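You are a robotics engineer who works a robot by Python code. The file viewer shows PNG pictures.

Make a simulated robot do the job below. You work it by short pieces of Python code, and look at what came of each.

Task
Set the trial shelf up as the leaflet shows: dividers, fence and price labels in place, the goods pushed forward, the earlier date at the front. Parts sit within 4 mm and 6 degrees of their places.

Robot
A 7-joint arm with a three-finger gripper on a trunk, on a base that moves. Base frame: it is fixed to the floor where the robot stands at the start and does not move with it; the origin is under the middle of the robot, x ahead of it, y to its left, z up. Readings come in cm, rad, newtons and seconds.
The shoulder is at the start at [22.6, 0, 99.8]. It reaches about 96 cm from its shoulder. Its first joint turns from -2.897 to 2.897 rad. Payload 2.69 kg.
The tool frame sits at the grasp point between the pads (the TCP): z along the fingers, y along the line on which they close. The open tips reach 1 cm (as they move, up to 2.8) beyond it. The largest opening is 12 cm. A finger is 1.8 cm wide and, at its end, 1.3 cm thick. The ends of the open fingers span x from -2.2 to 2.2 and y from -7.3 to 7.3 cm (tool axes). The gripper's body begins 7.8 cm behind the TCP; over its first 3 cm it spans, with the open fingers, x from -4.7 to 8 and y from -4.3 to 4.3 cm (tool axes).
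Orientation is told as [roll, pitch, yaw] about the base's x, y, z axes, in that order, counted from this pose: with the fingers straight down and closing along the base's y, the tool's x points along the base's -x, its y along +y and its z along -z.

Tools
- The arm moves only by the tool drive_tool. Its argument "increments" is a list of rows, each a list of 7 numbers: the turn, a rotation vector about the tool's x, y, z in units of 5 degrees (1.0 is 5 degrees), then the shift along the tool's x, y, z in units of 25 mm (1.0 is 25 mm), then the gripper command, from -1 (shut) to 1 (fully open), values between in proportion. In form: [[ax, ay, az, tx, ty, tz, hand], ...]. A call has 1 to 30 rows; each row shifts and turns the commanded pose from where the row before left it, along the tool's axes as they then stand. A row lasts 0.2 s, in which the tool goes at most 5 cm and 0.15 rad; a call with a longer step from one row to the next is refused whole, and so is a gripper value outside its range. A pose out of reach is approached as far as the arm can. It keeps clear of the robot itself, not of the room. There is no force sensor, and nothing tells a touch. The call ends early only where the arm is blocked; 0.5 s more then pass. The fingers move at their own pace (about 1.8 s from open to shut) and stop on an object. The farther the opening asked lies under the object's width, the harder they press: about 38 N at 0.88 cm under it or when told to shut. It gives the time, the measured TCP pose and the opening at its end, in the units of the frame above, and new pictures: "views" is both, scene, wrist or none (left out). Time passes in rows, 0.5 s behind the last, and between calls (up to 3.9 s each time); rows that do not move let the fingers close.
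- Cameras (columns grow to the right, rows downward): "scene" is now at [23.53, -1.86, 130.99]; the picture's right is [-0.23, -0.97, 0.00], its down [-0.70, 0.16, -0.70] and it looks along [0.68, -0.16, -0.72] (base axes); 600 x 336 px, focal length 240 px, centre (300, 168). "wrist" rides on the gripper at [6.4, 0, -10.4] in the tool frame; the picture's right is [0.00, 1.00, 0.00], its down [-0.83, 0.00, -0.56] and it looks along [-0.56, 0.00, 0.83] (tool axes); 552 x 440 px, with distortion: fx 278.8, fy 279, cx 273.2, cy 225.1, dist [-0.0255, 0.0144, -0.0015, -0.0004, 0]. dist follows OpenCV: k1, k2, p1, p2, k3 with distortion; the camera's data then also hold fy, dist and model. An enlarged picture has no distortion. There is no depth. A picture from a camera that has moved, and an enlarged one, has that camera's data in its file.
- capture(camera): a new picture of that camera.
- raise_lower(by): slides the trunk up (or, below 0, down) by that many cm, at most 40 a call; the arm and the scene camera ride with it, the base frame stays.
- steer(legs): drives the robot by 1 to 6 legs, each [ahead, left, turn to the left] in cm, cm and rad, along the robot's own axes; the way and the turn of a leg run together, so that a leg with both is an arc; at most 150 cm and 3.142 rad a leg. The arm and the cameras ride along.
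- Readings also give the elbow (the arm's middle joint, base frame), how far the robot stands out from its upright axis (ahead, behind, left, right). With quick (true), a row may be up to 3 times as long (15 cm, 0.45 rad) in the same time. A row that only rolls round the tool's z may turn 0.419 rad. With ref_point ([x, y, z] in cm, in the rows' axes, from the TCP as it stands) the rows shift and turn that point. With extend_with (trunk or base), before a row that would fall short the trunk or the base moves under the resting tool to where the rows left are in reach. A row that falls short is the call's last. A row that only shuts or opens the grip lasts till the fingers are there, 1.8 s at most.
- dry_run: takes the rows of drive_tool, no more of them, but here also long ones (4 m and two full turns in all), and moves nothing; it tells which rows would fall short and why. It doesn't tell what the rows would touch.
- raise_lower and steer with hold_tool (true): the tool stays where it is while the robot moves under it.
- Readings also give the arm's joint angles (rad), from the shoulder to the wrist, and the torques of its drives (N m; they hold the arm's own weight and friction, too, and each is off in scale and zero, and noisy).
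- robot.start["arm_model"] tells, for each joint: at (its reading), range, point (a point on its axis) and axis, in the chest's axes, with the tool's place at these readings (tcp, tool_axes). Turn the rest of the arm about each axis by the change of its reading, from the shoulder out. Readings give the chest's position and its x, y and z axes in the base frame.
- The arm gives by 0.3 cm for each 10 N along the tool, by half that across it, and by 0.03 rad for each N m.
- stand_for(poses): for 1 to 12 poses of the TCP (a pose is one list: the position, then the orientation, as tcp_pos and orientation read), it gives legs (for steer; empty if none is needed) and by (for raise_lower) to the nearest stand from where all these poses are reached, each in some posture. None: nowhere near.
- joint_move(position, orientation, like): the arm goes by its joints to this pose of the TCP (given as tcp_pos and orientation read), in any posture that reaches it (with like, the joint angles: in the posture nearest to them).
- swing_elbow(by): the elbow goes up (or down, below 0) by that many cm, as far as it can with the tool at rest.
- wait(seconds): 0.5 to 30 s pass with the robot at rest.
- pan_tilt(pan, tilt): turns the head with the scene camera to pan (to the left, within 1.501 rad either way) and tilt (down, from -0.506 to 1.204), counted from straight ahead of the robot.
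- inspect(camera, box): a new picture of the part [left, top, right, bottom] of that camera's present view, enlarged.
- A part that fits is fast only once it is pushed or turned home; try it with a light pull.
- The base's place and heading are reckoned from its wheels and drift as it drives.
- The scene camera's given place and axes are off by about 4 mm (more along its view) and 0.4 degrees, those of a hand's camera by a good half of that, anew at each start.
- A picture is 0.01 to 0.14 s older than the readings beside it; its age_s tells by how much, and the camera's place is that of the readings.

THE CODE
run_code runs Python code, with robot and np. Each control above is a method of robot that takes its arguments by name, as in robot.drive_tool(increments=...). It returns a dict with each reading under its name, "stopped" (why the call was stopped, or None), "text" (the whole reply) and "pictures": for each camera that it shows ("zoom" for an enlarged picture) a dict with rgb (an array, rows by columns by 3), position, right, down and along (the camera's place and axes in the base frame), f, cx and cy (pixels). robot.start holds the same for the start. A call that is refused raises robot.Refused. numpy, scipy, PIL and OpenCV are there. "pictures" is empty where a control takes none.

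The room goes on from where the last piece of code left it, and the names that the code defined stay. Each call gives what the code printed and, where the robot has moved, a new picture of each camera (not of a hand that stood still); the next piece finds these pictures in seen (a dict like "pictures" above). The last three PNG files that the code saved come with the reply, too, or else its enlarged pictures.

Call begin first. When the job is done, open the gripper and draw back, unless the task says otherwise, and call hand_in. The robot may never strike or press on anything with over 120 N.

Request:
begin()

```text
The code runs in /workdir/runs/start0.
clock: 0.0
tcp_pos: [33.58, -36.85, 99.98]
orientation: [0.0, 0.002, 0.001]
finger_gap: 11.99
joint angles: [0.202, 1.878, 1.1, 1.993, 1.08, 1.845, 0.805]
joint torques: [0.26, 20.84, -7.65, -4.09, -0.23, 0.02, 0.03]
elbow: [54.94, -10.05, 112.16]
trunk travel left (down, up): [-57.5, 3.8]
robot x, y, heading: [-0.46, 0.05, 0.001]
stands out: [62.4, 30.6, 30.6, 44.8]
chest position: [12.61, -0.07, 99.87]
chest axes: [[1.0, 0.0, 0.0], [0.0, 1.0, 0.0], [0.0, 0.0, 1.0]]
head pan, tilt: [-0.23, 0.801]
at 0 s; pictures: scene, wrist
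```

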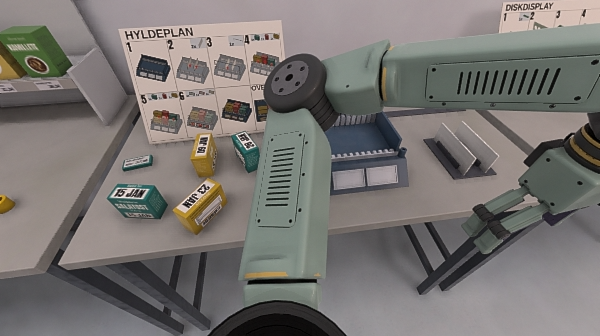

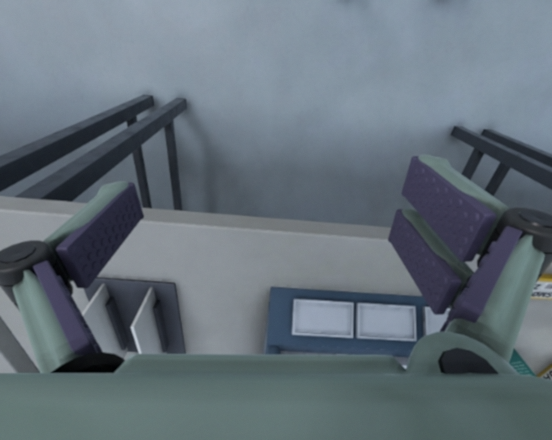

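```python
print({k:(v if k!='pictures' else None) for k,v in robot.start.items()})
r=robot.inspect(camera='scene',box=[110,15,290,150])
print(r['text'])
print({k:(v if k!='rgb' else v.shape) for k,v in r['pictures']['zoom'].items()})
```

```text
{'stopped': None, 'text': 'clock: 0.0\ntcp_pos: [33.58, -36.85, 99.98]\norientation: [0.0, 0.002, 0.001]\nfinger_gap: 11.99\njoint angles: [0.202, 1.878, 1.1, 1.993, 1.08, 1.845, 0.805]\njoint torques: [0.26, 20.84, -7.65, -4.09, -0.23, 0.02, 0.03]\nelbow: [54.94, -10.05, 112.16]\ntrunk travel left (down, up): [-57.5, 3.8]\nrobot x, y, heading: [-0.46, 0.05, 0.001]\nstands out: [62.4, 30.6, 30.6, 44.8]\nchest position: [12.61, -0.07, 99.87]\nchest axes: [[1.0, 0.0, 0.0], [0.0, 1.0, 0.0], [0.0, 0.0, 1.0]]\nhead pan, tilt: [-0.23, 0.801]', 'clock': 0.0, 'tcp_pos': [33.58, -36.85, 99.98], 'orientation': [0.0, 0.002, 0.001], 'finger_gap': 11.99, 'joint angles': [0.202, 1.878, 1.1, 1.993, 1.08, 1.845, 0.805], 'joint torques': [0.26, 20.84, -7.65, -4.09, -0.23, 0.02, 0.03], 'elbow': [54.94, -10.05, 112.16], 'trunk travel left (down, up)': [-57.5, 3.8], 'robot x, y, heading': [-0.46, 0.05, 0.001], 'stands out': [62.4, 30.6, 30.6, 44.8], 'chest position': [12.61, -0.07, 99.87], 'chest axes': [[1.0, 0.0, 0.0], [0.0, 1.0, 0.0], [0.0, 0.0, 1.0]], 'head pan, tilt': [-0.23, 0.801], 'pictures': None, 'arm_model': {'at': [0.20246, 1.87763, 1.10008, 1.99282, 1.08088, 1.84446, 0.8039], 'range': [[-2.86234, 2.86234], [-1.15192, 2.16421], [-2.56563, 2.56563], [0.03491, 2.56563], [-2.86234, 2.86234], [-2.00713, 2.00713], [-3.00197, 3.00197]], 'point': [[10.0, 0.0, 10.0], [10.0, 0.0, 0.0], [20.09, -2.07, 3.26], [42.51, -9.88, 12.4], [37.36, -19.7, 17.11], [21.0, -36.66, 23.74], [21.0, -36.66, 16.74]], 'axis': [[0.0, 0.0, -1.0], [-0.2011, -0.9796, 0.0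], [0.9338, -0.1917, 0.302], [0.1724, -0.4985, -0.8496], [-0.6684, -0.6927, 0.2708], [0.7195, -0.6944, -0.0004], [-0.0006, -0.0001, -1.0]], 'slides': [False, False, False, False, False, False, False], 'tcp': [20.99, -36.66, 0.2], 'tool_axes': [[-1.0, 0.0007, 0.0006], [0.0007, 1.0, -0.0001], [-0.0006, -0.0001, -1.0]]}}
2.49 times; it has an f, cx and cy of its own
{'position': array([ 23.53,  -1.86, 130.99]), 'right': array([-0.2285, -0.9735,  0.    ]), 'down': array([-0.6995,  0.1642, -0.6955]), 'along': array([ 0.6771, -0.1589, -0.7185]), 'f': 596.2, 'cx': 548.9, 'cy': 380.8, 'age_s': 0.047, 'rgb': (336, 600, 3)}
at 0 s; pictures: 002_zoom.png
```

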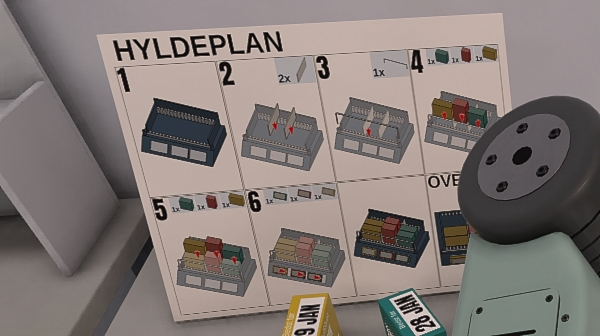

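```python
import numpy as np, cv2
from PIL import Image
from scipy.spatial.transform import Rotation as Rot
np.set_printoptions(precision=3,suppress=True,linewidth=160)
R0=np.array([[-1.,0,0],[0,1,0],[0,0,-1]])
def o2R(o): return Rot.from_euler('xyz',o).as_matrix()@R0
def R2o(R): return Rot.from_matrix(R@R0.T).as_euler('xyz')
S={'r':robot.start,'grip':1.0}
def upd(r):
    if 'tcp_pos' in r: S['r']=r
    return r
def pose():
    r=S['r']; return np.array(r['tcp_pos']),o2R(r['orientation'])
def rows_to(p0,Ra,p1,Rb,g,step=3.0,rstep=0.12):
    d=np.linalg.norm(p1-p0); rv=Rot.from_matrix(Ra.T@Rb).as_rotvec()
    n=max(1,int(np.ceil(max(d/step,np.linalg.norm(rv)/rstep))))
    rows=[];Rc=Ra.copy()
    for i in range(n):
        t=Rc.T@(p1-p0)/n
        rows.append(list(rv/n/np.radians(5))+list(t/2.5)+[g])
        Rc=Rc@Rot.from_rotvec(rv/n).as_matrix()
    return [[float(x) for x in r] for r in rows]
def brief(r):
    print('t',r.get('clock'),'tcp',r.get('tcp_pos'),'o',r.get('orientation'),'gap',r.get('finger_gap'),'stop',r.get('stopped'),'elbow',r.get('elbow'),'q',r.get('joint angles'))
p,R=pose()
rows=rows_to(p,R,np.array([10,-50,100.]),o2R([0,0,-0.6]),1)
print(robot.dry_run(increments=rows)['text'])
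r=upd(robot.pan_tilt(pan=-0.9,tilt=0.8))
Image.fromarray(r['pictures']['scene']['rgb']).save('a.png')
r=upd(robot.pan_tilt(pan=0.6,tilt=0.7))
Image.fromarray(r['pictures']['scene']['rgb']).save('b.png')
r=upd(robot.pan_tilt(pan=0,tilt=0.7))
```

```text
every row is in reach
at 5 s; pictures: scene, wrist, a.png, b.png
```

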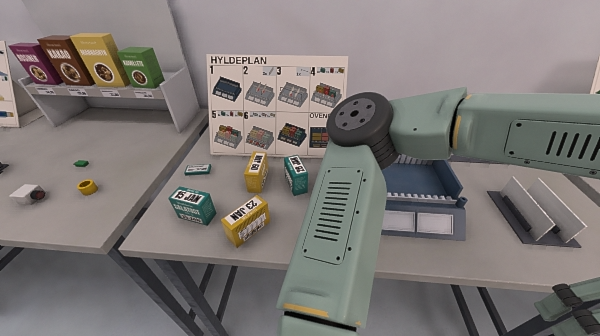

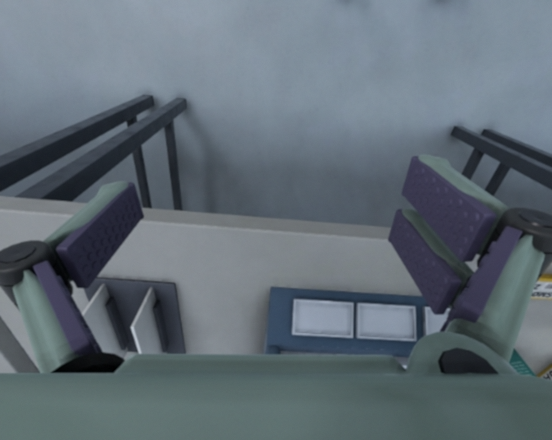

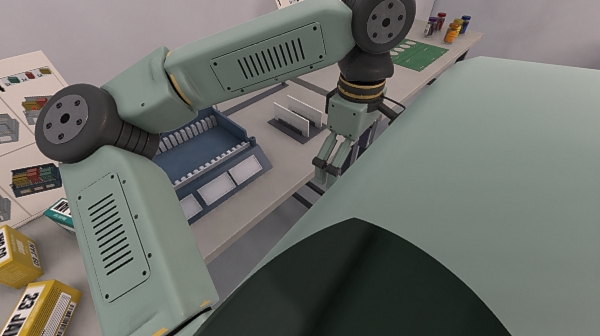

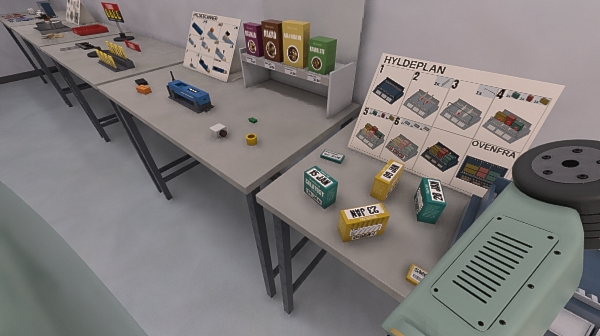

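```python
p,R=pose()
rows=rows_to(p,R,np.array([5,-52,100.]),o2R([0,0,-0.7]),1)
r=upd(robot.drive_tool(increments=rows)); brief(r)
r=upd(robot.pan_tilt(pan=-0.1,tilt=0.8))
```

```text
t 7.6 tcp [4.96, -51.77, 99.99] o [0.002, -0.001, -0.706] gap 11.99 stop None elbow [33.2, -31.52, 113.86] q [1.14, 1.951, 1.377, 1.401, 1.22, 1.813, 1.225]
at 9 s; pictures: scene, wrist
```

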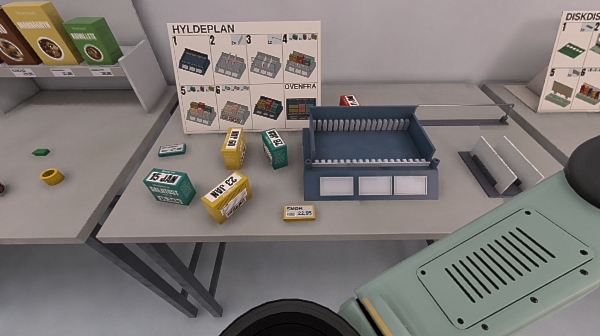

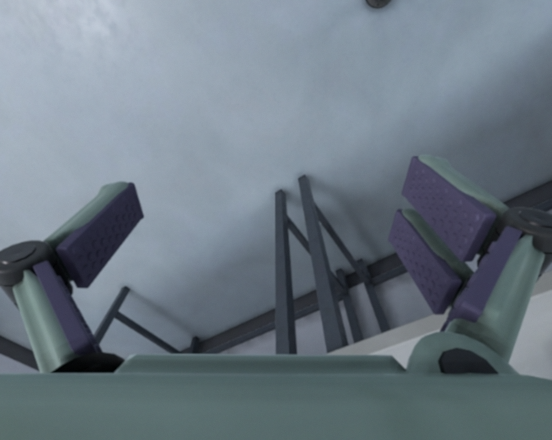

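```python
def zoom(box,name=None,cam='scene',scale=1):
    r=robot.inspect(camera=cam,box=[int(b) for b in box]); z=r['pictures']['zoom']
    if name:
        im=Image.fromarray(z['rgb'])
        if scale!=1: im=im.resize((int(im.width*scale),int(im.height*scale)),Image.LANCZOS)
        im.save(name)
    return z
scene0=seen['scene']
z1=zoom([165,30,255,86],'a.png',scale=2)
z2=zoom([240,30,330,86],'b.png',scale=2)
z3=zoom([240,78,330,134],'c.png',scale=2)
```

```text
at 9 s; pictures: a.png, b.png, c.png
```

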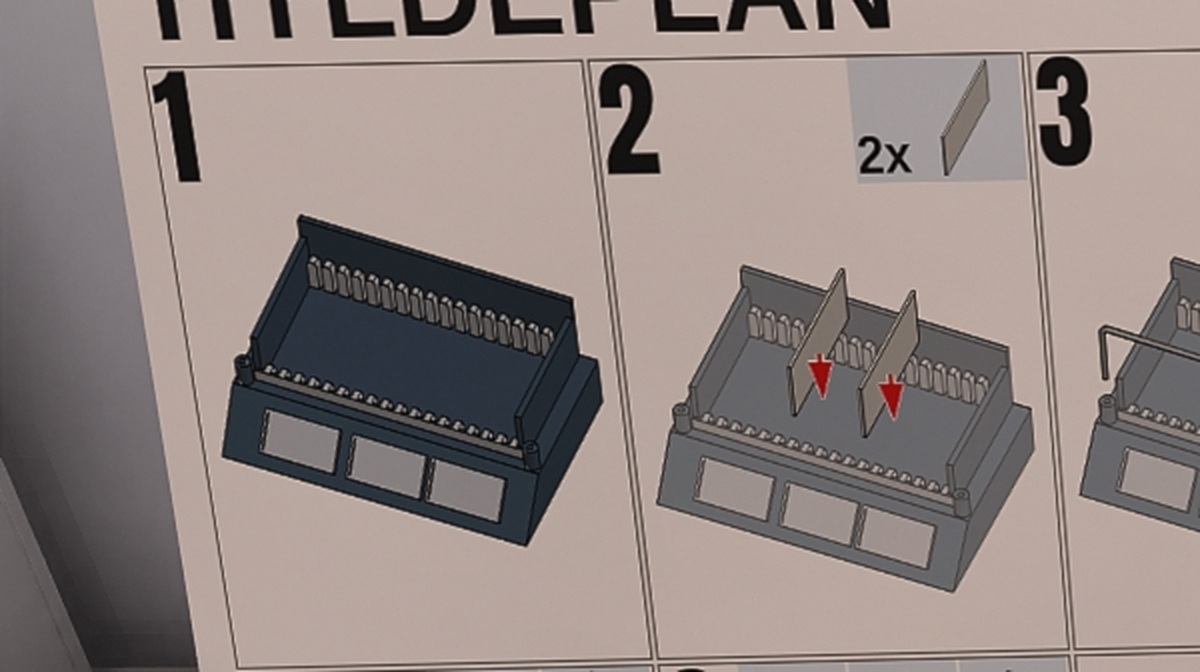

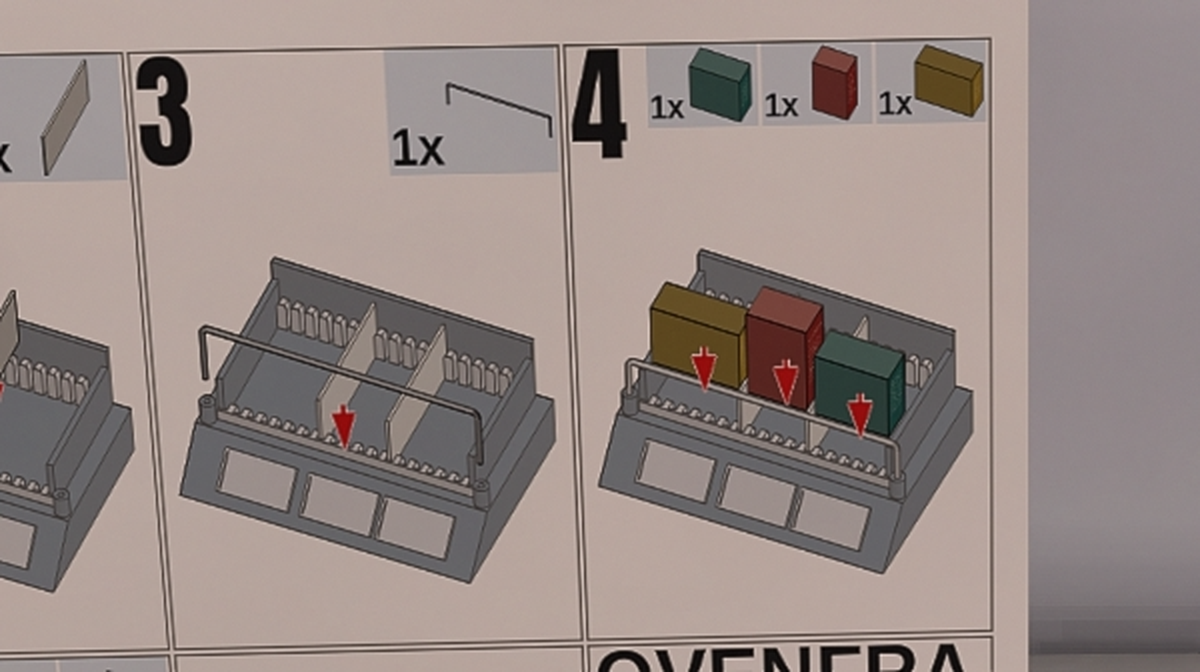

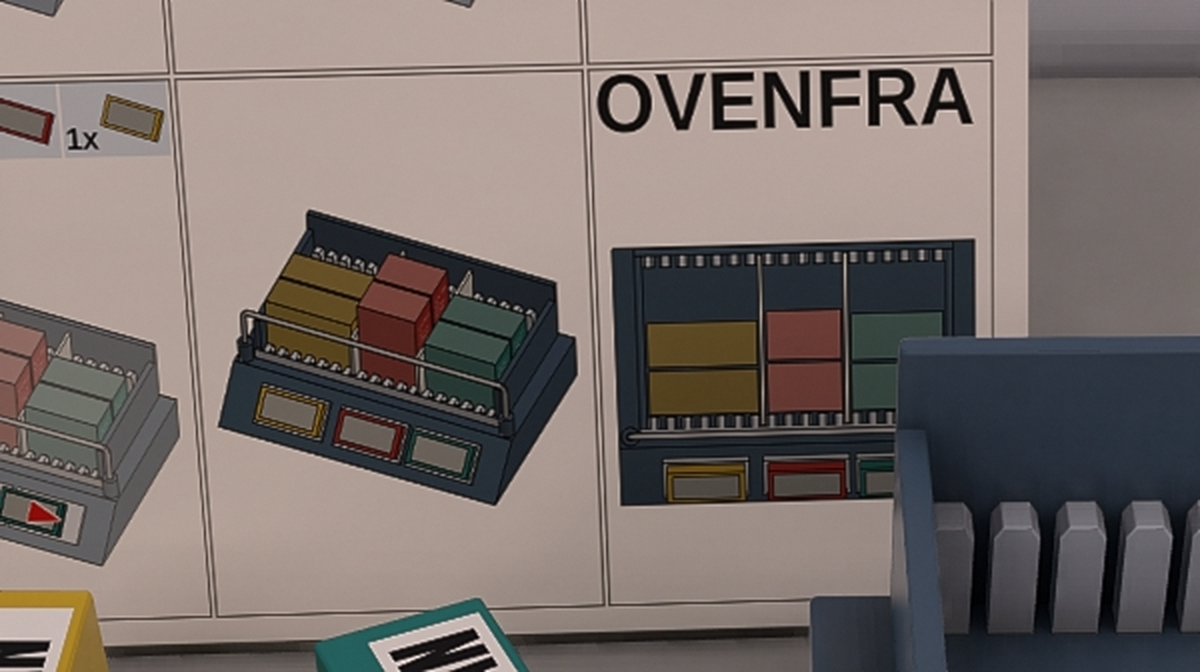

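```python
z4=zoom([172,80,262,134],'a.png',scale=2)
z5=zoom([290,90,460,205],'b.png',scale=2)
z6=zoom([135,120,325,230],'c.png',scale=2)
```

```text
at 9 s; pictures: a.png, b.png, c.png
```

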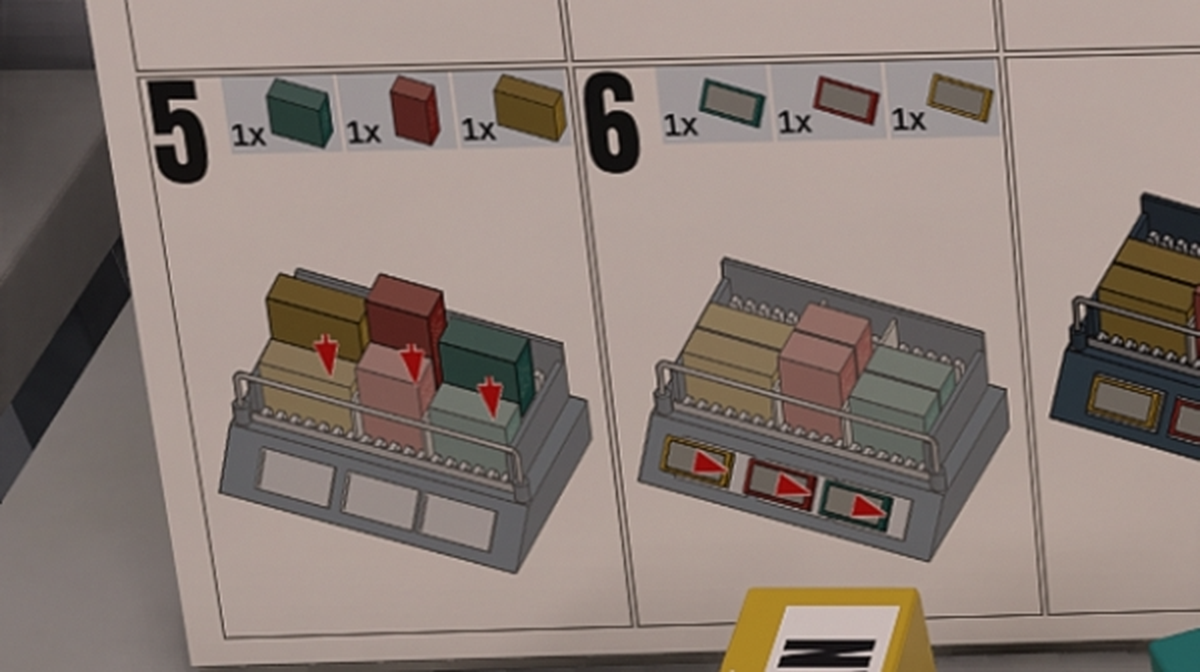

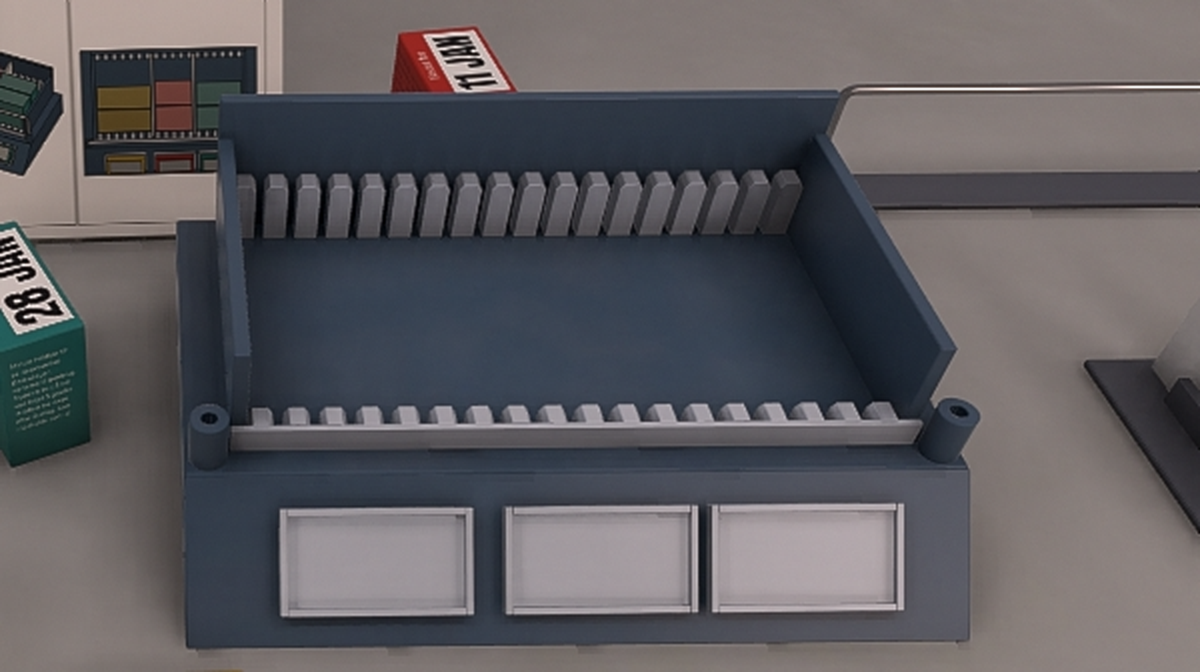

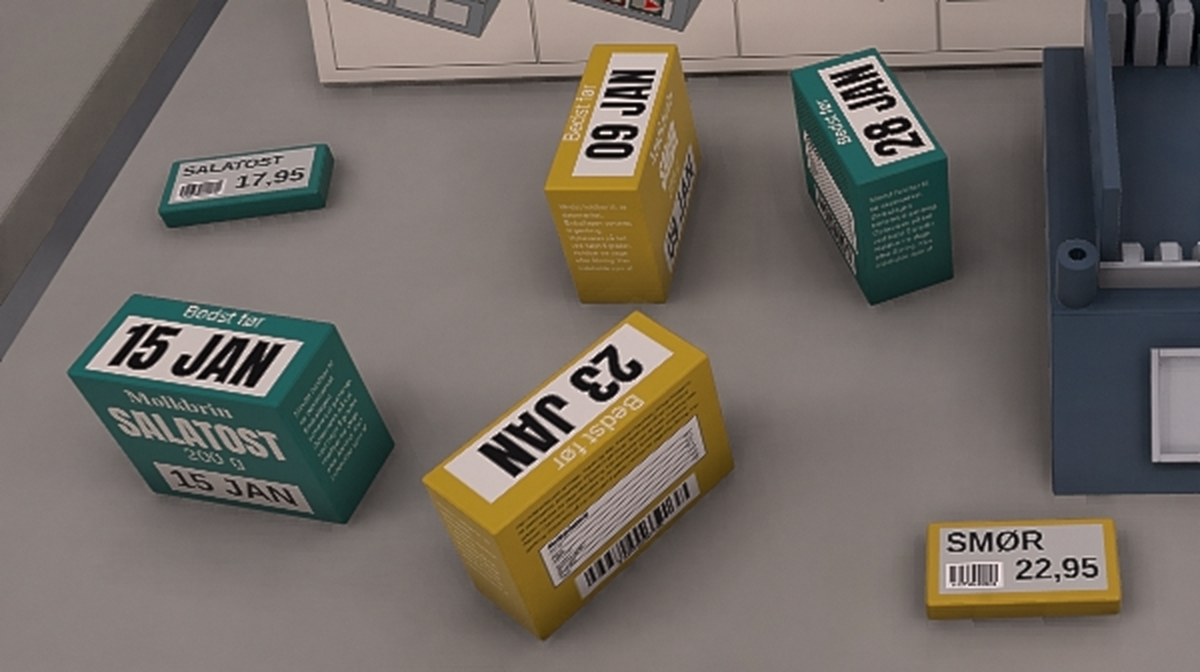

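```python
z7=zoom([440,120,560,210],'a.png',scale=2)
z8=zoom([400,80,530,150],'b.png',scale=2)
z9=zoom([280,92,322,122],'c.png',scale=2)
```

```text
at 9 s; pictures: a.png, b.png, c.png
```

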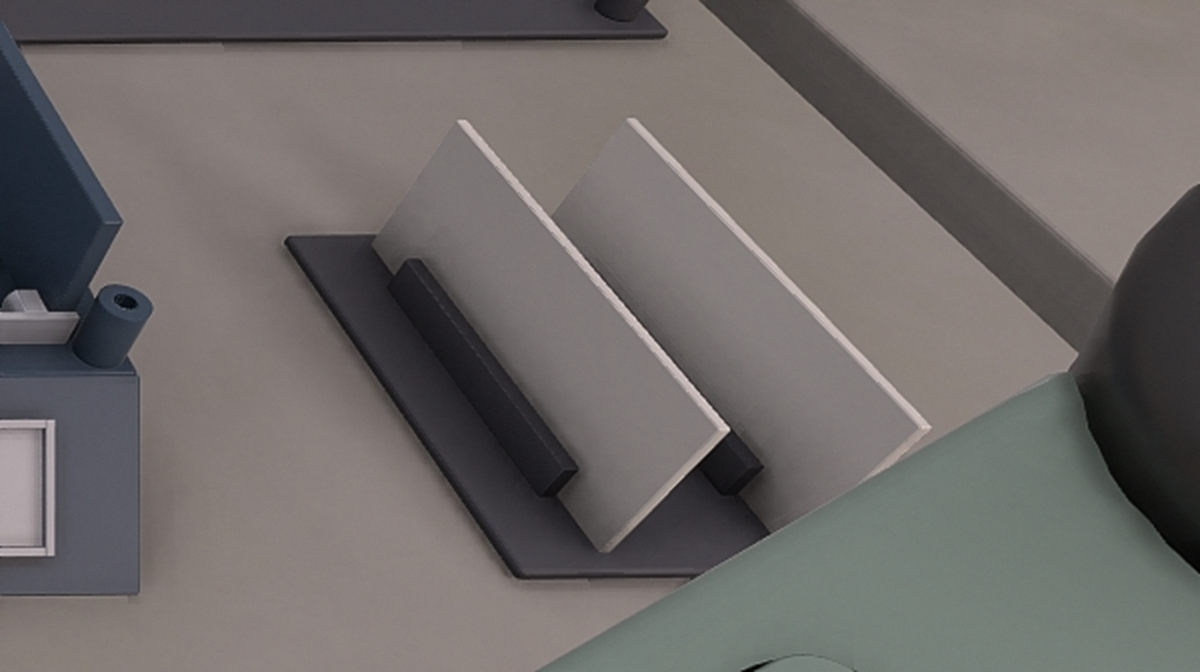

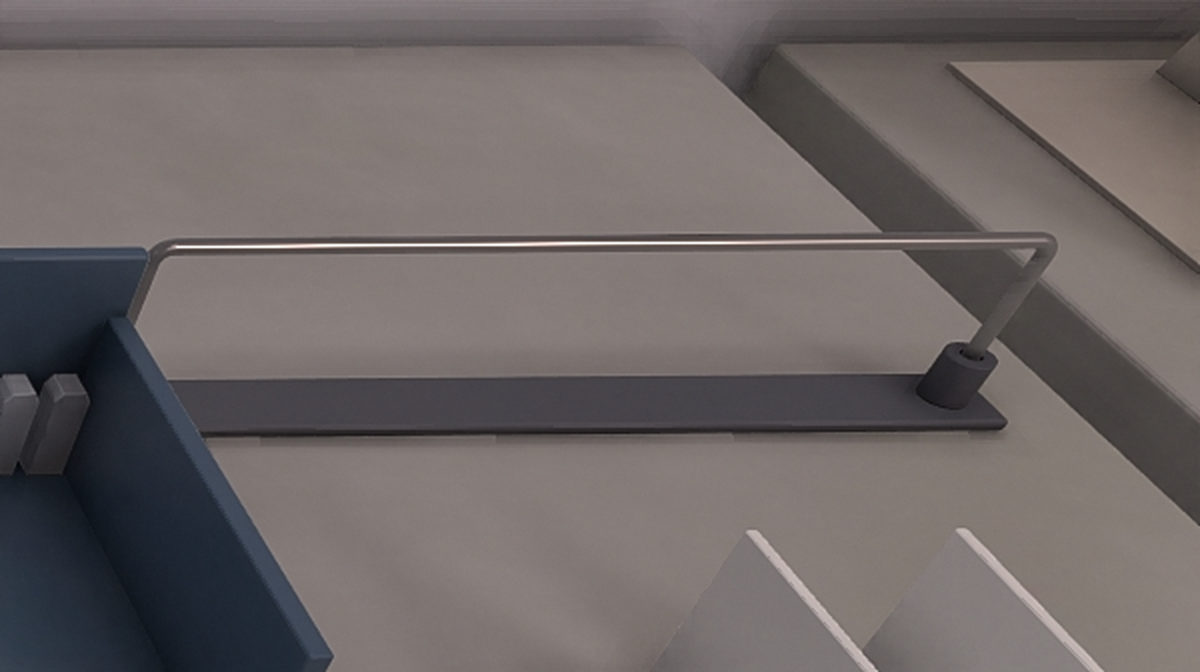

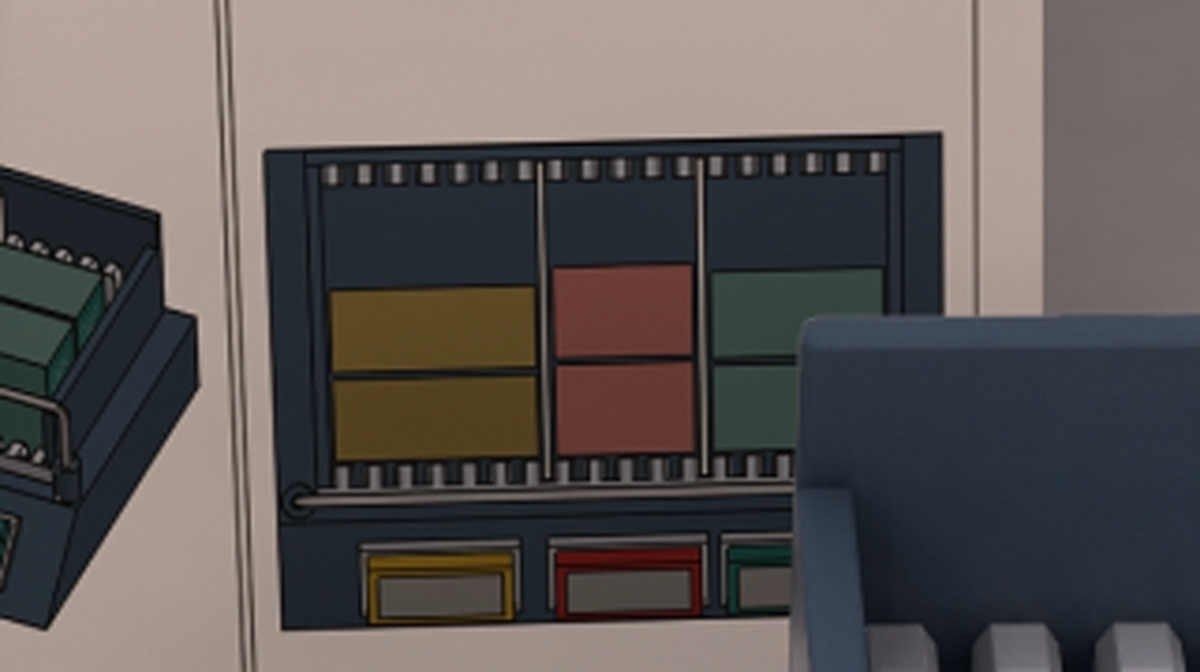

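```python
w0=robot.start['pictures']['wrist']
print({k:v for k,v in w0.items() if k!='rgb'})
def ray(c,uv):
    u,v=uv
    if 'dist' in c and c['dist'] is not None:
        K=np.array([[c['f'],0,c['cx']],[0,c.get('fy',c['f']),c['cy']],[0,0,1]])
        x,y=cv2.undistortPoints(np.array([[[u,v]]],float),K,np.array(c['dist'],float))[0,0]
    else:
        x=(u-c['cx'])/c['f']; y=(v-c['cy'])/c.get('fy',c['f'])
    d=np.array(c['right'])*x+np.array(c['down'])*y+np.array(c['along'])
    return np.array(c['position'],float),d/np.linalg.norm(d)
def proj(c,P):
    P=np.atleast_2d(np.array(P,float))-np.array(c['position'])
    X=np.stack([P@np.array(c['right']),P@np.array(c['down']),P@np.array(c['along'])],1)
    x=X[:,0]/X[:,2];y=X[:,1]/X[:,2]
    if 'dist' in c and c['dist'] is not None:
        k1,k2,p1,p2,k3=c['dist'];r2=x*x+y*y;k=1+k1*r2+k2*r2**2+k3*r2**3
        x,y=x*k+2*p1*x*y+p2*(r2+2*x*x),y*k+p1*(r2+2*y*y)+2*p2*x*y
    return np.stack([c['f']*x+c['cx'],c.get('fy',c['f'])*y+c['cy']],1)
def onz(c,uv,z):
    o,d=ray(c,uv); return o+d*(z-o[2])/d[2]
def tri(obs):
    A=np.zeros((3,3));b=np.zeros(3)
    for c,uv in obs:
        o,d=ray(c,uv);M=np.eye(3)-np.outer(d,d);A+=M;b+=M@o
    P=np.linalg.solve(A,b)
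    return P,[np.round(proj(c,P)[0]-np.array(uv),1).tolist() for c,uv in obs]
print(tri([(w0,(271,287)),(z5,(970/2,640/2))]))
print(tri([(w0,(175,282)),(z7,(515/2,577/2))]))
print(tri([(w0,(293,299)),(z5,(904/2,610/2))]))
```

```text
{'position': array([ 27.1 , -36.7 , 110.36]), 'right': array([-0.004,  1.   ,  0.001]), 'down': array([0.832, 0.003, 0.555]), 'along': array([ 0.555,  0.003, -0.832]), 'f': 278.8, 'cx': 273.2, 'cy': 225.1, 'fy': 279.0, 'dist': array([-0.025,  0.014, -0.002, -0.   ,  0.   ]), 'model': 'radial', 'age_s': 0.042}
(array([ 54.456, -36.959,  84.585]), [[-0.7, 2.2], [-1.0, 3.6]])
(array([ 54.187, -49.775,  84.072]), [[-1.2, 2.5], [-2.2, 5.1]])
(array([ 55.343, -34.088,  85.825]), [[-0.7, 2.2], [-1.0, 3.4]])
at 9 s; pictures: none, as the robot has not moved
```

```python
for n,uv,z in [('table FL',(98,236),84.5),('table front',(440,231),84.5),('table BR',(474,85),84.5),('leaflet BL',(183,134),84.5),('leaflet BR',(303,131),84.5),('shelf FL',(304,200),84.5),('shelf FR',(438,199),84.5),('y label',(299,212),85.5),('g label',(172,149),85.5),('g15',(165,178),90),('y23',(225,185),90),('y09',(234,138),90),('g28',(273,138),90),('red',(349,100),92),('fence R',(502,122),85),('div',(495,180),85)]:
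    print(n,onz(scene0,uv,z))
print(scene0['position'])
for P in ([50,-25,110],[70,-25,110],[75,-30,112],[60,10,108]):
    print(robot.stand_for(poses=[P+[0,0,0]])['text'])
```

```text
table FL [52.924 39.319 84.5  ]
table front [ 46.809 -33.448  84.5  ]
table BR [108.524 -80.624  84.5  ]
leaflet BL [87.12  29.734 84.5  ]
leaflet BR [84.896 -7.904 84.5  ]
shelf FL [57.928 -5.202 84.5  ]
shelf FR [ 55.008 -37.282  84.5  ]
y label [53.997 -3.62  85.5  ]
g label [78.912 30.555 85.5  ]
g15 [63.247 26.332 90.   ]
y23 [59.746 12.4   90.   ]
y09 [76.43 11.92 90.  ]
g28 [75.373  1.38  90.   ]
red [ 89.426 -22.827  92.   ]
fence R [ 82.533 -73.501  85.   ]
div [ 58.955 -54.363  85.   ]
[ 23.71  -0.81 131.  ]
legs: []
by: 0.0
legs: [[7.5, 0.0, 0.0]]
by: 0.0
legs: [[15.0, -7.5, 0.0]]
by: 0.0
legs: []
by: 0.0
at 9 s; pictures: scene, wrist
```

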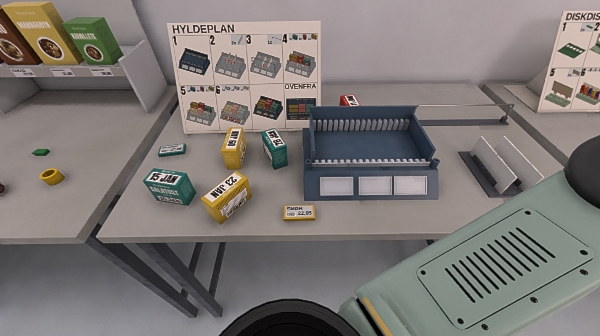

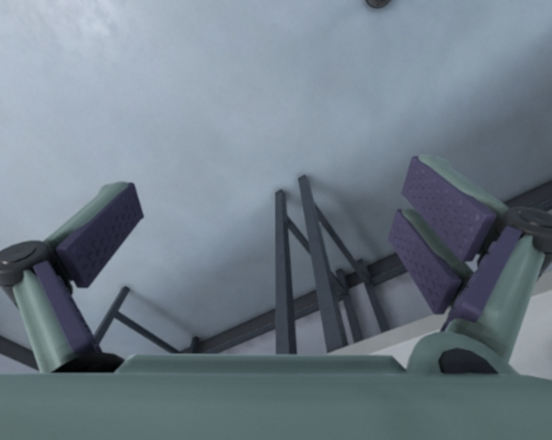

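```python
r=upd(robot.steer(legs=[[0,-18,0],[0,0,-0.09],[9,0,0]])); print(r['text'])
r=upd(robot.pan_tilt(pan=0.0,tilt=0.9))
```

```text
clock: 12.1
tcp_pos: [9.07, -70.43, 99.97]
orientation: [-0.001, -0.001, -0.793]
finger_gap: 11.99
joint angles: [1.138, 1.95, 1.377, 1.401, 1.222, 1.812, 1.223]
joint torques: [0.39, 29.02, -8.72, -2.97, -0.15, 0.09, 0.01]
elbow: [38.73, -53.17, 113.49]
trunk travel left (down, up): [-57.5, 3.8]
robot x, y, heading: [8.68, -18.81, -0.093]
stands out: [40.0, 30.6, 30.6, 58.4]
chest position: [21.44, -19.72, 99.76]
chest axes: [[0.9958, -0.0913, -0.0003], [0.0913, 0.9958, 0.0], [0.0003, 0.0, 1.0]]
head pan, tilt: [-0.099, 0.799]
at 13 s; pictures: scene, wrist
```

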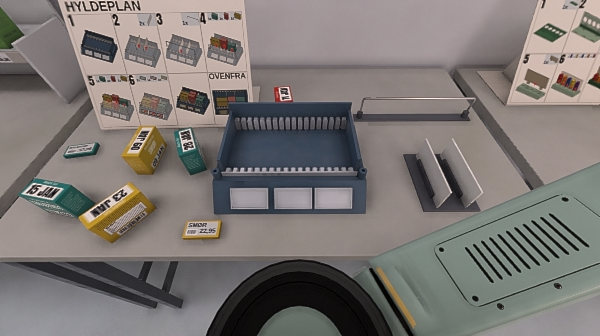

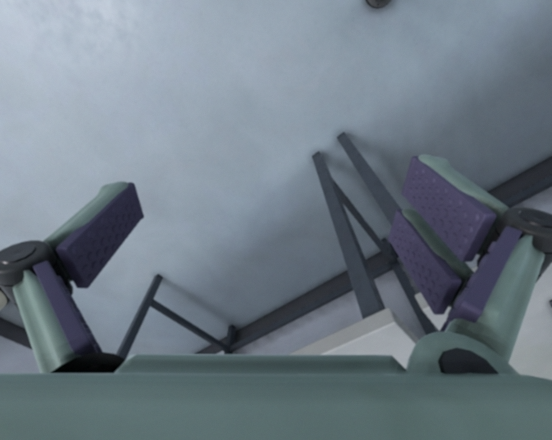

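```python
PIC={}
PIC['s1']=seen['scene']
PIC['s1_shelf']=zoom([195,95,395,220],'a.png',scale=2)
PIC['s1_div']=zoom([380,125,520,220])
PIC['s1_fence']=zoom([345,75,485,140])
PIC['s1_left']=zoom([10,115,240,250])
# arm model
AM=robot.start['arm_model']
def fk(q,r=None):
    r=r or S['r']
    T=np.eye(4);pts=[]
    for i in range(7):
        a=np.array(AM['axis'][i]);a/=np.linalg.norm(a);p=np.array(AM['point'][i])
        pts.append((T@np.r_[p,1])[:3])
        Ri=Rot.from_rotvec(a*(q[i]-AM['at'][i])).as_matrix()
        Ti=np.eye(4);Ti[:3,:3]=Ri;Ti[:3,3]=p-Ri@p
        T=T@Ti
    C=np.array(r['chest axes']).T;c=np.array(r['chest position'])
    tcp=(T@np.r_[AM['tcp'],1])[:3];Rt=T[:3,:3]@np.array(AM['tool_axes']).T
    return C@tcp+c,C@Rt,np.array(pts)@C.T+c
print(fk(S['r']['joint angles']))
p,R=pose()
rows=rows_to(p,R,np.array([45,-58,108.]),o2R([0,0,-0.09]),1)
print(robot.dry_run(increments=rows)['text'])
r=upd(robot.drive_tool(increments=rows)); brief(r)
```

```text
(array([  9.193, -70.621,  99.997]), array([[-0.703,  0.711,  0.002],
       [ 0.711,  0.703, -0.004],
       [-0.004, -0.001, -1.   ]]), array([[ 31.428, -20.643, 109.76 ],
       [ 31.428, -20.643,  99.76 ],
       [ 34.788, -30.097, 103.766],
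       [ 39.273, -53.061, 113.752],
       [ 30.751, -60.615, 117.683],
       [  9.153, -70.537, 123.536],
       [  9.167, -70.563, 116.537]]))
every row is in reach
t 16.3 tcp [44.92, -58.08, 108.09] o [-0.004, -0.007, -0.089] gap 11.99 stop None elbow [62.25, -29.96, 116.87] q [0.113, 1.998, 1.033, 1.775, 1.007, 1.951, 1.019]
at 16 s; pictures: scene, wrist, a.png
```

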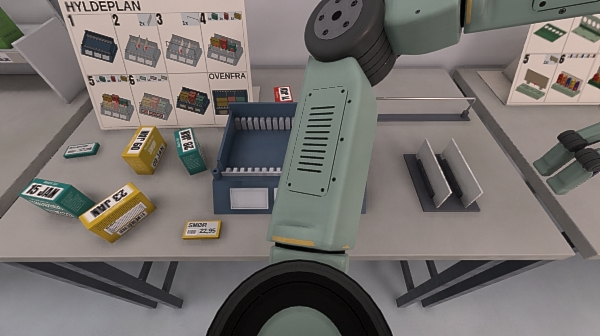

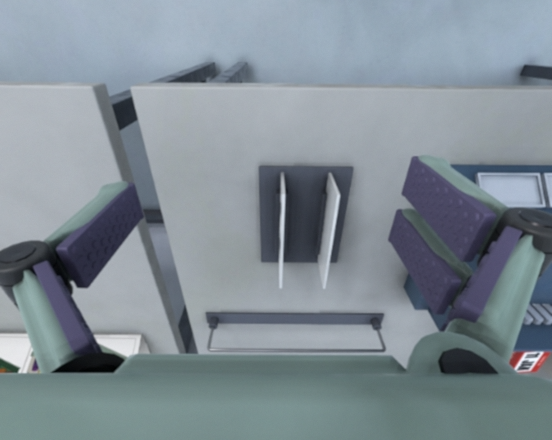

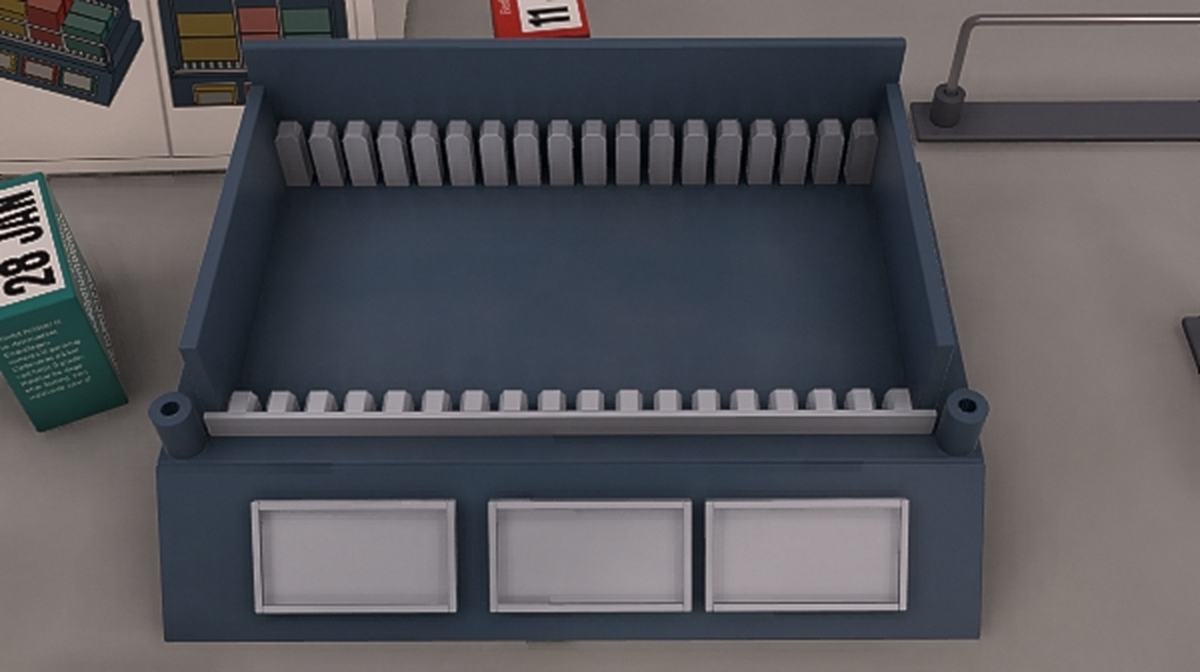

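```python
def move(p1,R1=None,g=None,step=3.0,rstep=0.12,views=None,quiet=False,check=True,**kw):
    p,R=pose()
    if R1 is None: R1=R
    if g is not None: S['grip']=g
    rows=rows_to(p,R,np.array(p1,float),R1,S['grip'],step,rstep)
    if check and len(rows)<=30:
        t=robot.dry_run(increments=rows)['text']
        if 'every row is in reach' not in t:
            print('DRY:',t); raise RuntimeError('not in reach')
    for i in range(0,len(rows),30):
        a=dict(increments=rows[i:i+30],**kw)
        if views and i+30>=len(rows): a['views']=views
        r=upd(robot.drive_tool(**a))
        if r['stopped']: print('STOPPED',r['stopped']); break
    if not quiet: brief(r)
    return r
def cap(name,cam='wrist'):
    r=robot.capture(camera=cam); PIC[name]=r['pictures'][cam]; PIC[name]['pose']=pose(); return PIC[name]
def save(c,name,rot=False,scale=2):
    im=Image.fromarray(c['rgb'])
    if rot: im=im.rotate(180)
    im.resize((int(im.width*scale),int(im.height*scale)),Image.LANCZOS).save(name)
cap('w1')
PIC['w1_div']=zoom([230,150,380,300],cam='wrist')
PIC['w1_fence']=zoom([195,260,395,380],cam='wrist')
TH=-0.09
move([62,-42,110],o2R([0,0,TH])); save(cap('w2'),'a.png')
move([74,-26,110],o2R([0,0,TH])); save(cap('w3'),'b.png')
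```

```text
t 18.5 tcp [62.17, -42.01, 110.02] o [0.001, 0.003, -0.091] gap 11.99 stop None elbow [61.7, -10.32, 116.56] q [-0.51, 1.99, 0.953, 1.794, 0.963, 2.012, 1.581]
t 20.6 tcp [74.04, -26.03, 110.05] o [0.001, 0.003, -0.091] gap 11.99 stop None elbow [55.73, 0.18, 116.24] q [-0.89, 2.007, 1.051, 1.621, 1.054, 2.016, 2.173]
at 21 s; pictures: scene, wrist, a.png, b.png
```

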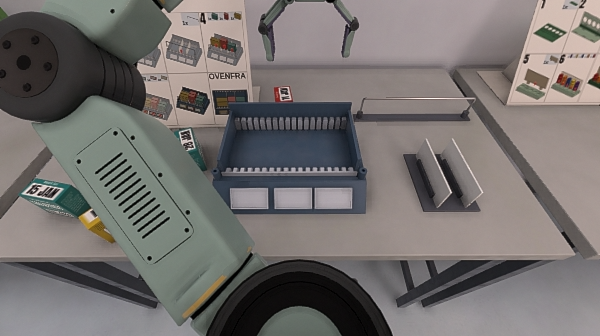

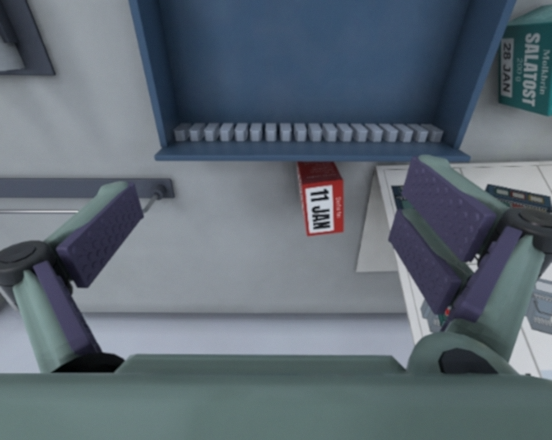

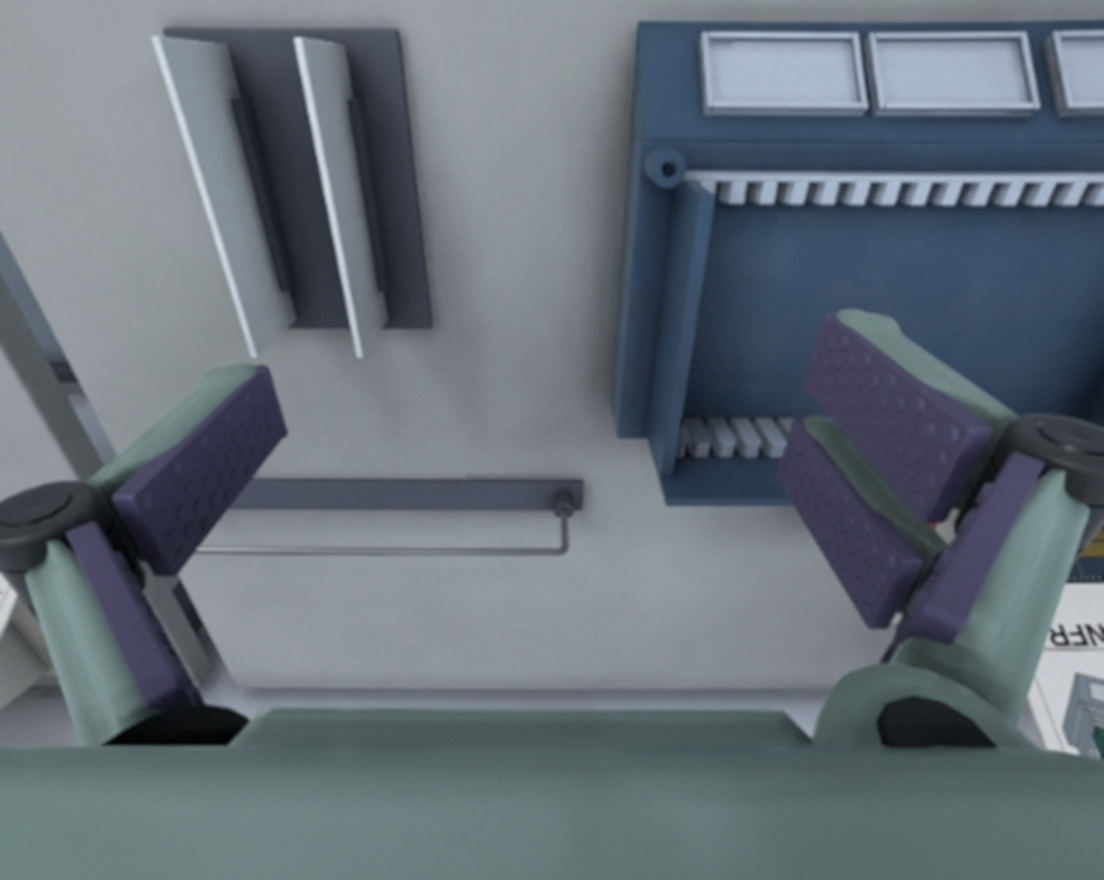

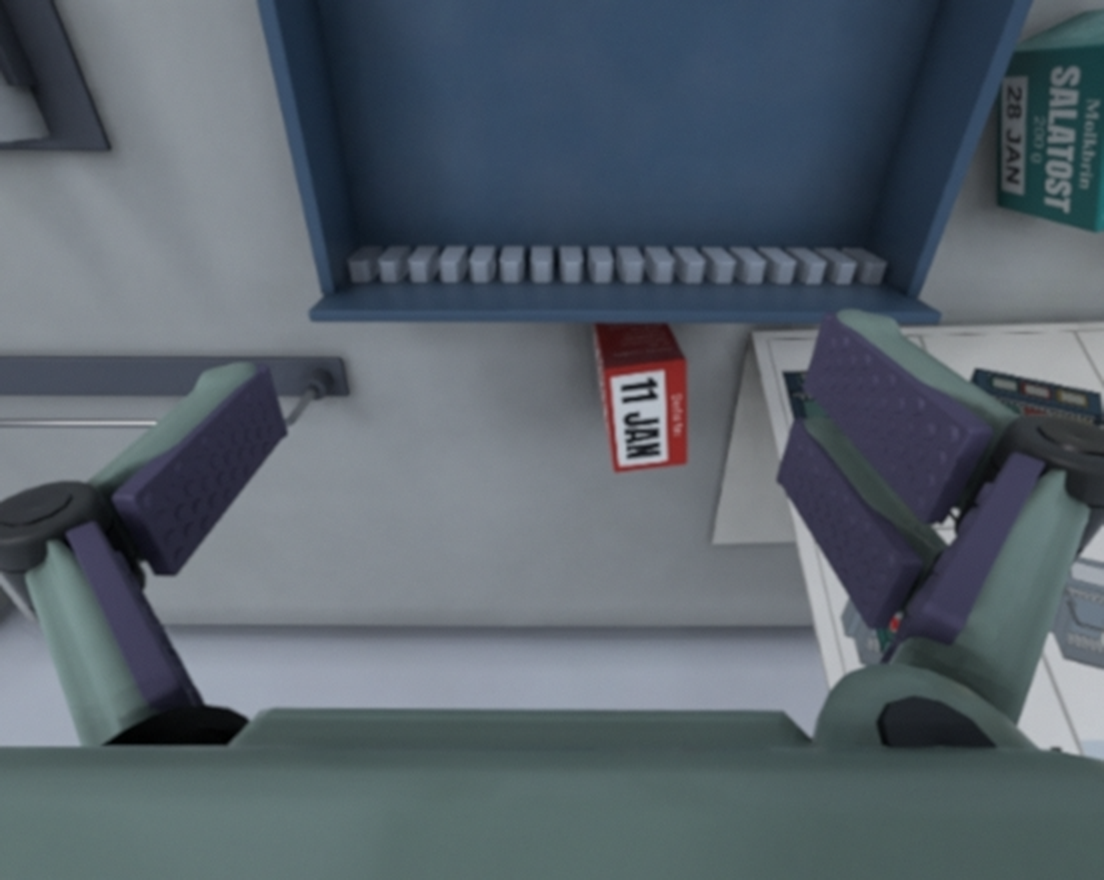

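```python
PIC['w3_back']=zoom([150,100,480,250],cam='wrist')
move([85,-30,109],o2R([0,0,TH])); save(cap('w4'),'a.png')
```

```text
t 21.8 tcp [84.81, -30.0, 108.97] o [0.003, 0.006, -0.091] gap 11.99 stop None elbow [61.58, -8.59, 116.15] q [-0.585, 2.012, 1.25, 1.192, 1.241, 2.016, 2.386]
at 22 s; pictures: scene, wrist, a.png
```

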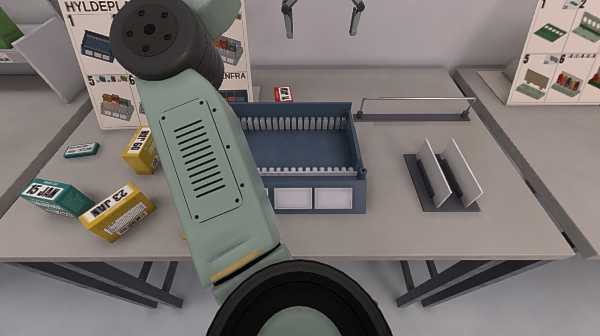

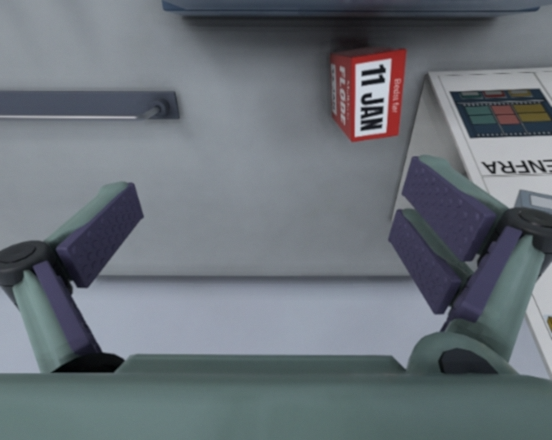

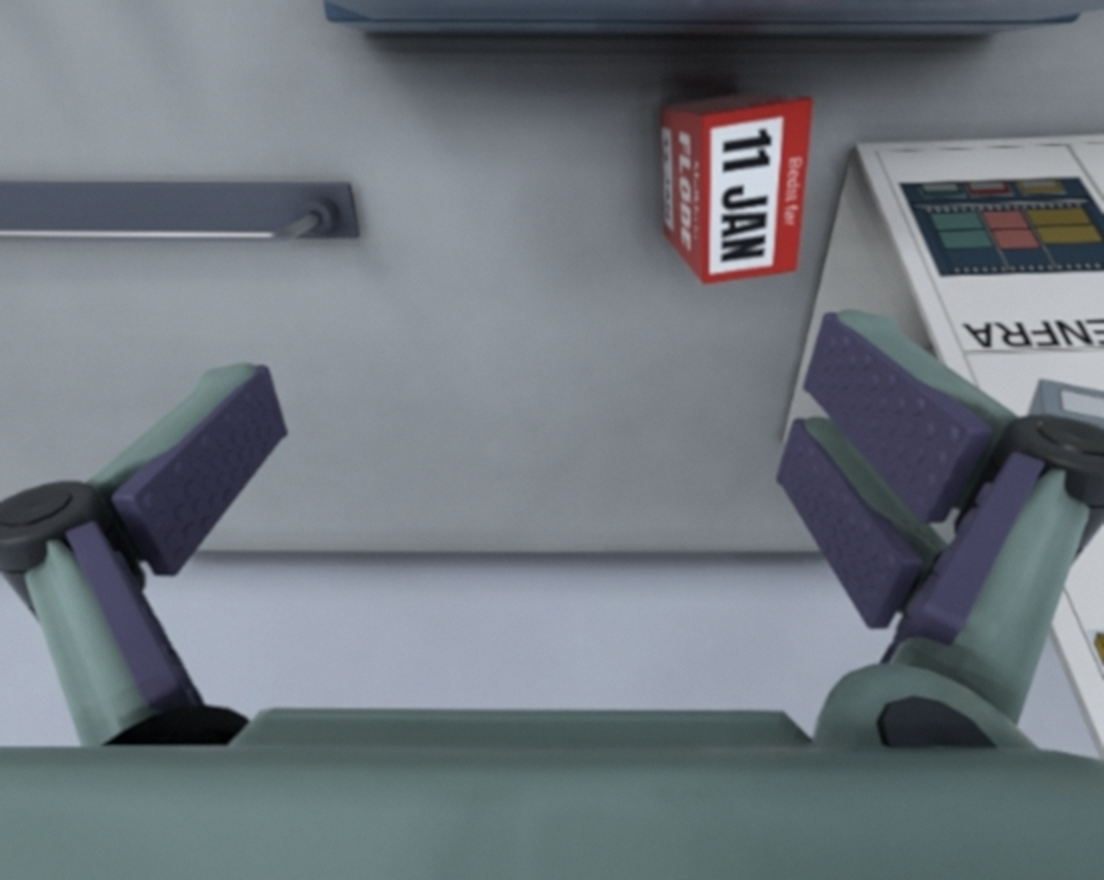

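```python
PIC['w4_red']=zoom([300,20,440,160],cam='wrist')
PIC['w4_plan']=zoom([430,70,552,160],'c.png',cam='wrist')
move([62,-42,110],o2R([0,0,TH]))
move([45,-60,108],o2R([0,0,TH]))
move([20,-68,104],o2R([0,0,-0.7]))
r=upd(robot.pan_tilt(pan=0.7,tilt=0.7)); save(r['pictures']['scene'],'a.png')
r=upd(robot.pan_tilt(pan=1.5,tilt=0.6)); save(r['pictures']['scene'],'b.png')
r=upd(robot.pan_tilt(pan=-0.6,tilt=0.5));
```

```text
t 24.0 tcp [62.12, -42.12, 109.81] o [-0.001, -0.006, -0.089] gap 11.99 stop None elbow [59.43, -8.85, 119.37] q [-0.592, 2.094, 1.016, 1.803, 0.901, 1.902, 1.66]
t 26.2 tcp [45.08, -60.07, 107.87] o [0.0, -0.005, -0.091] gap 11.99 stop None elbow [60.26, -29.77, 119.35] q [0.103, 2.11, 1.143, 1.717, 0.953, 1.854, 1.11]
t 28.6 tcp [19.69, -67.88, 104.23] o [0.001, -0.001, -0.695] gap 11.99 stop None elbow [47.79, -47.36, 117.89] q [0.817, 2.077, 1.316, 1.557, 1.054, 1.799, 1.246]
at 34 s; pictures: scene, wrist, c.png, a.png, b.png
```

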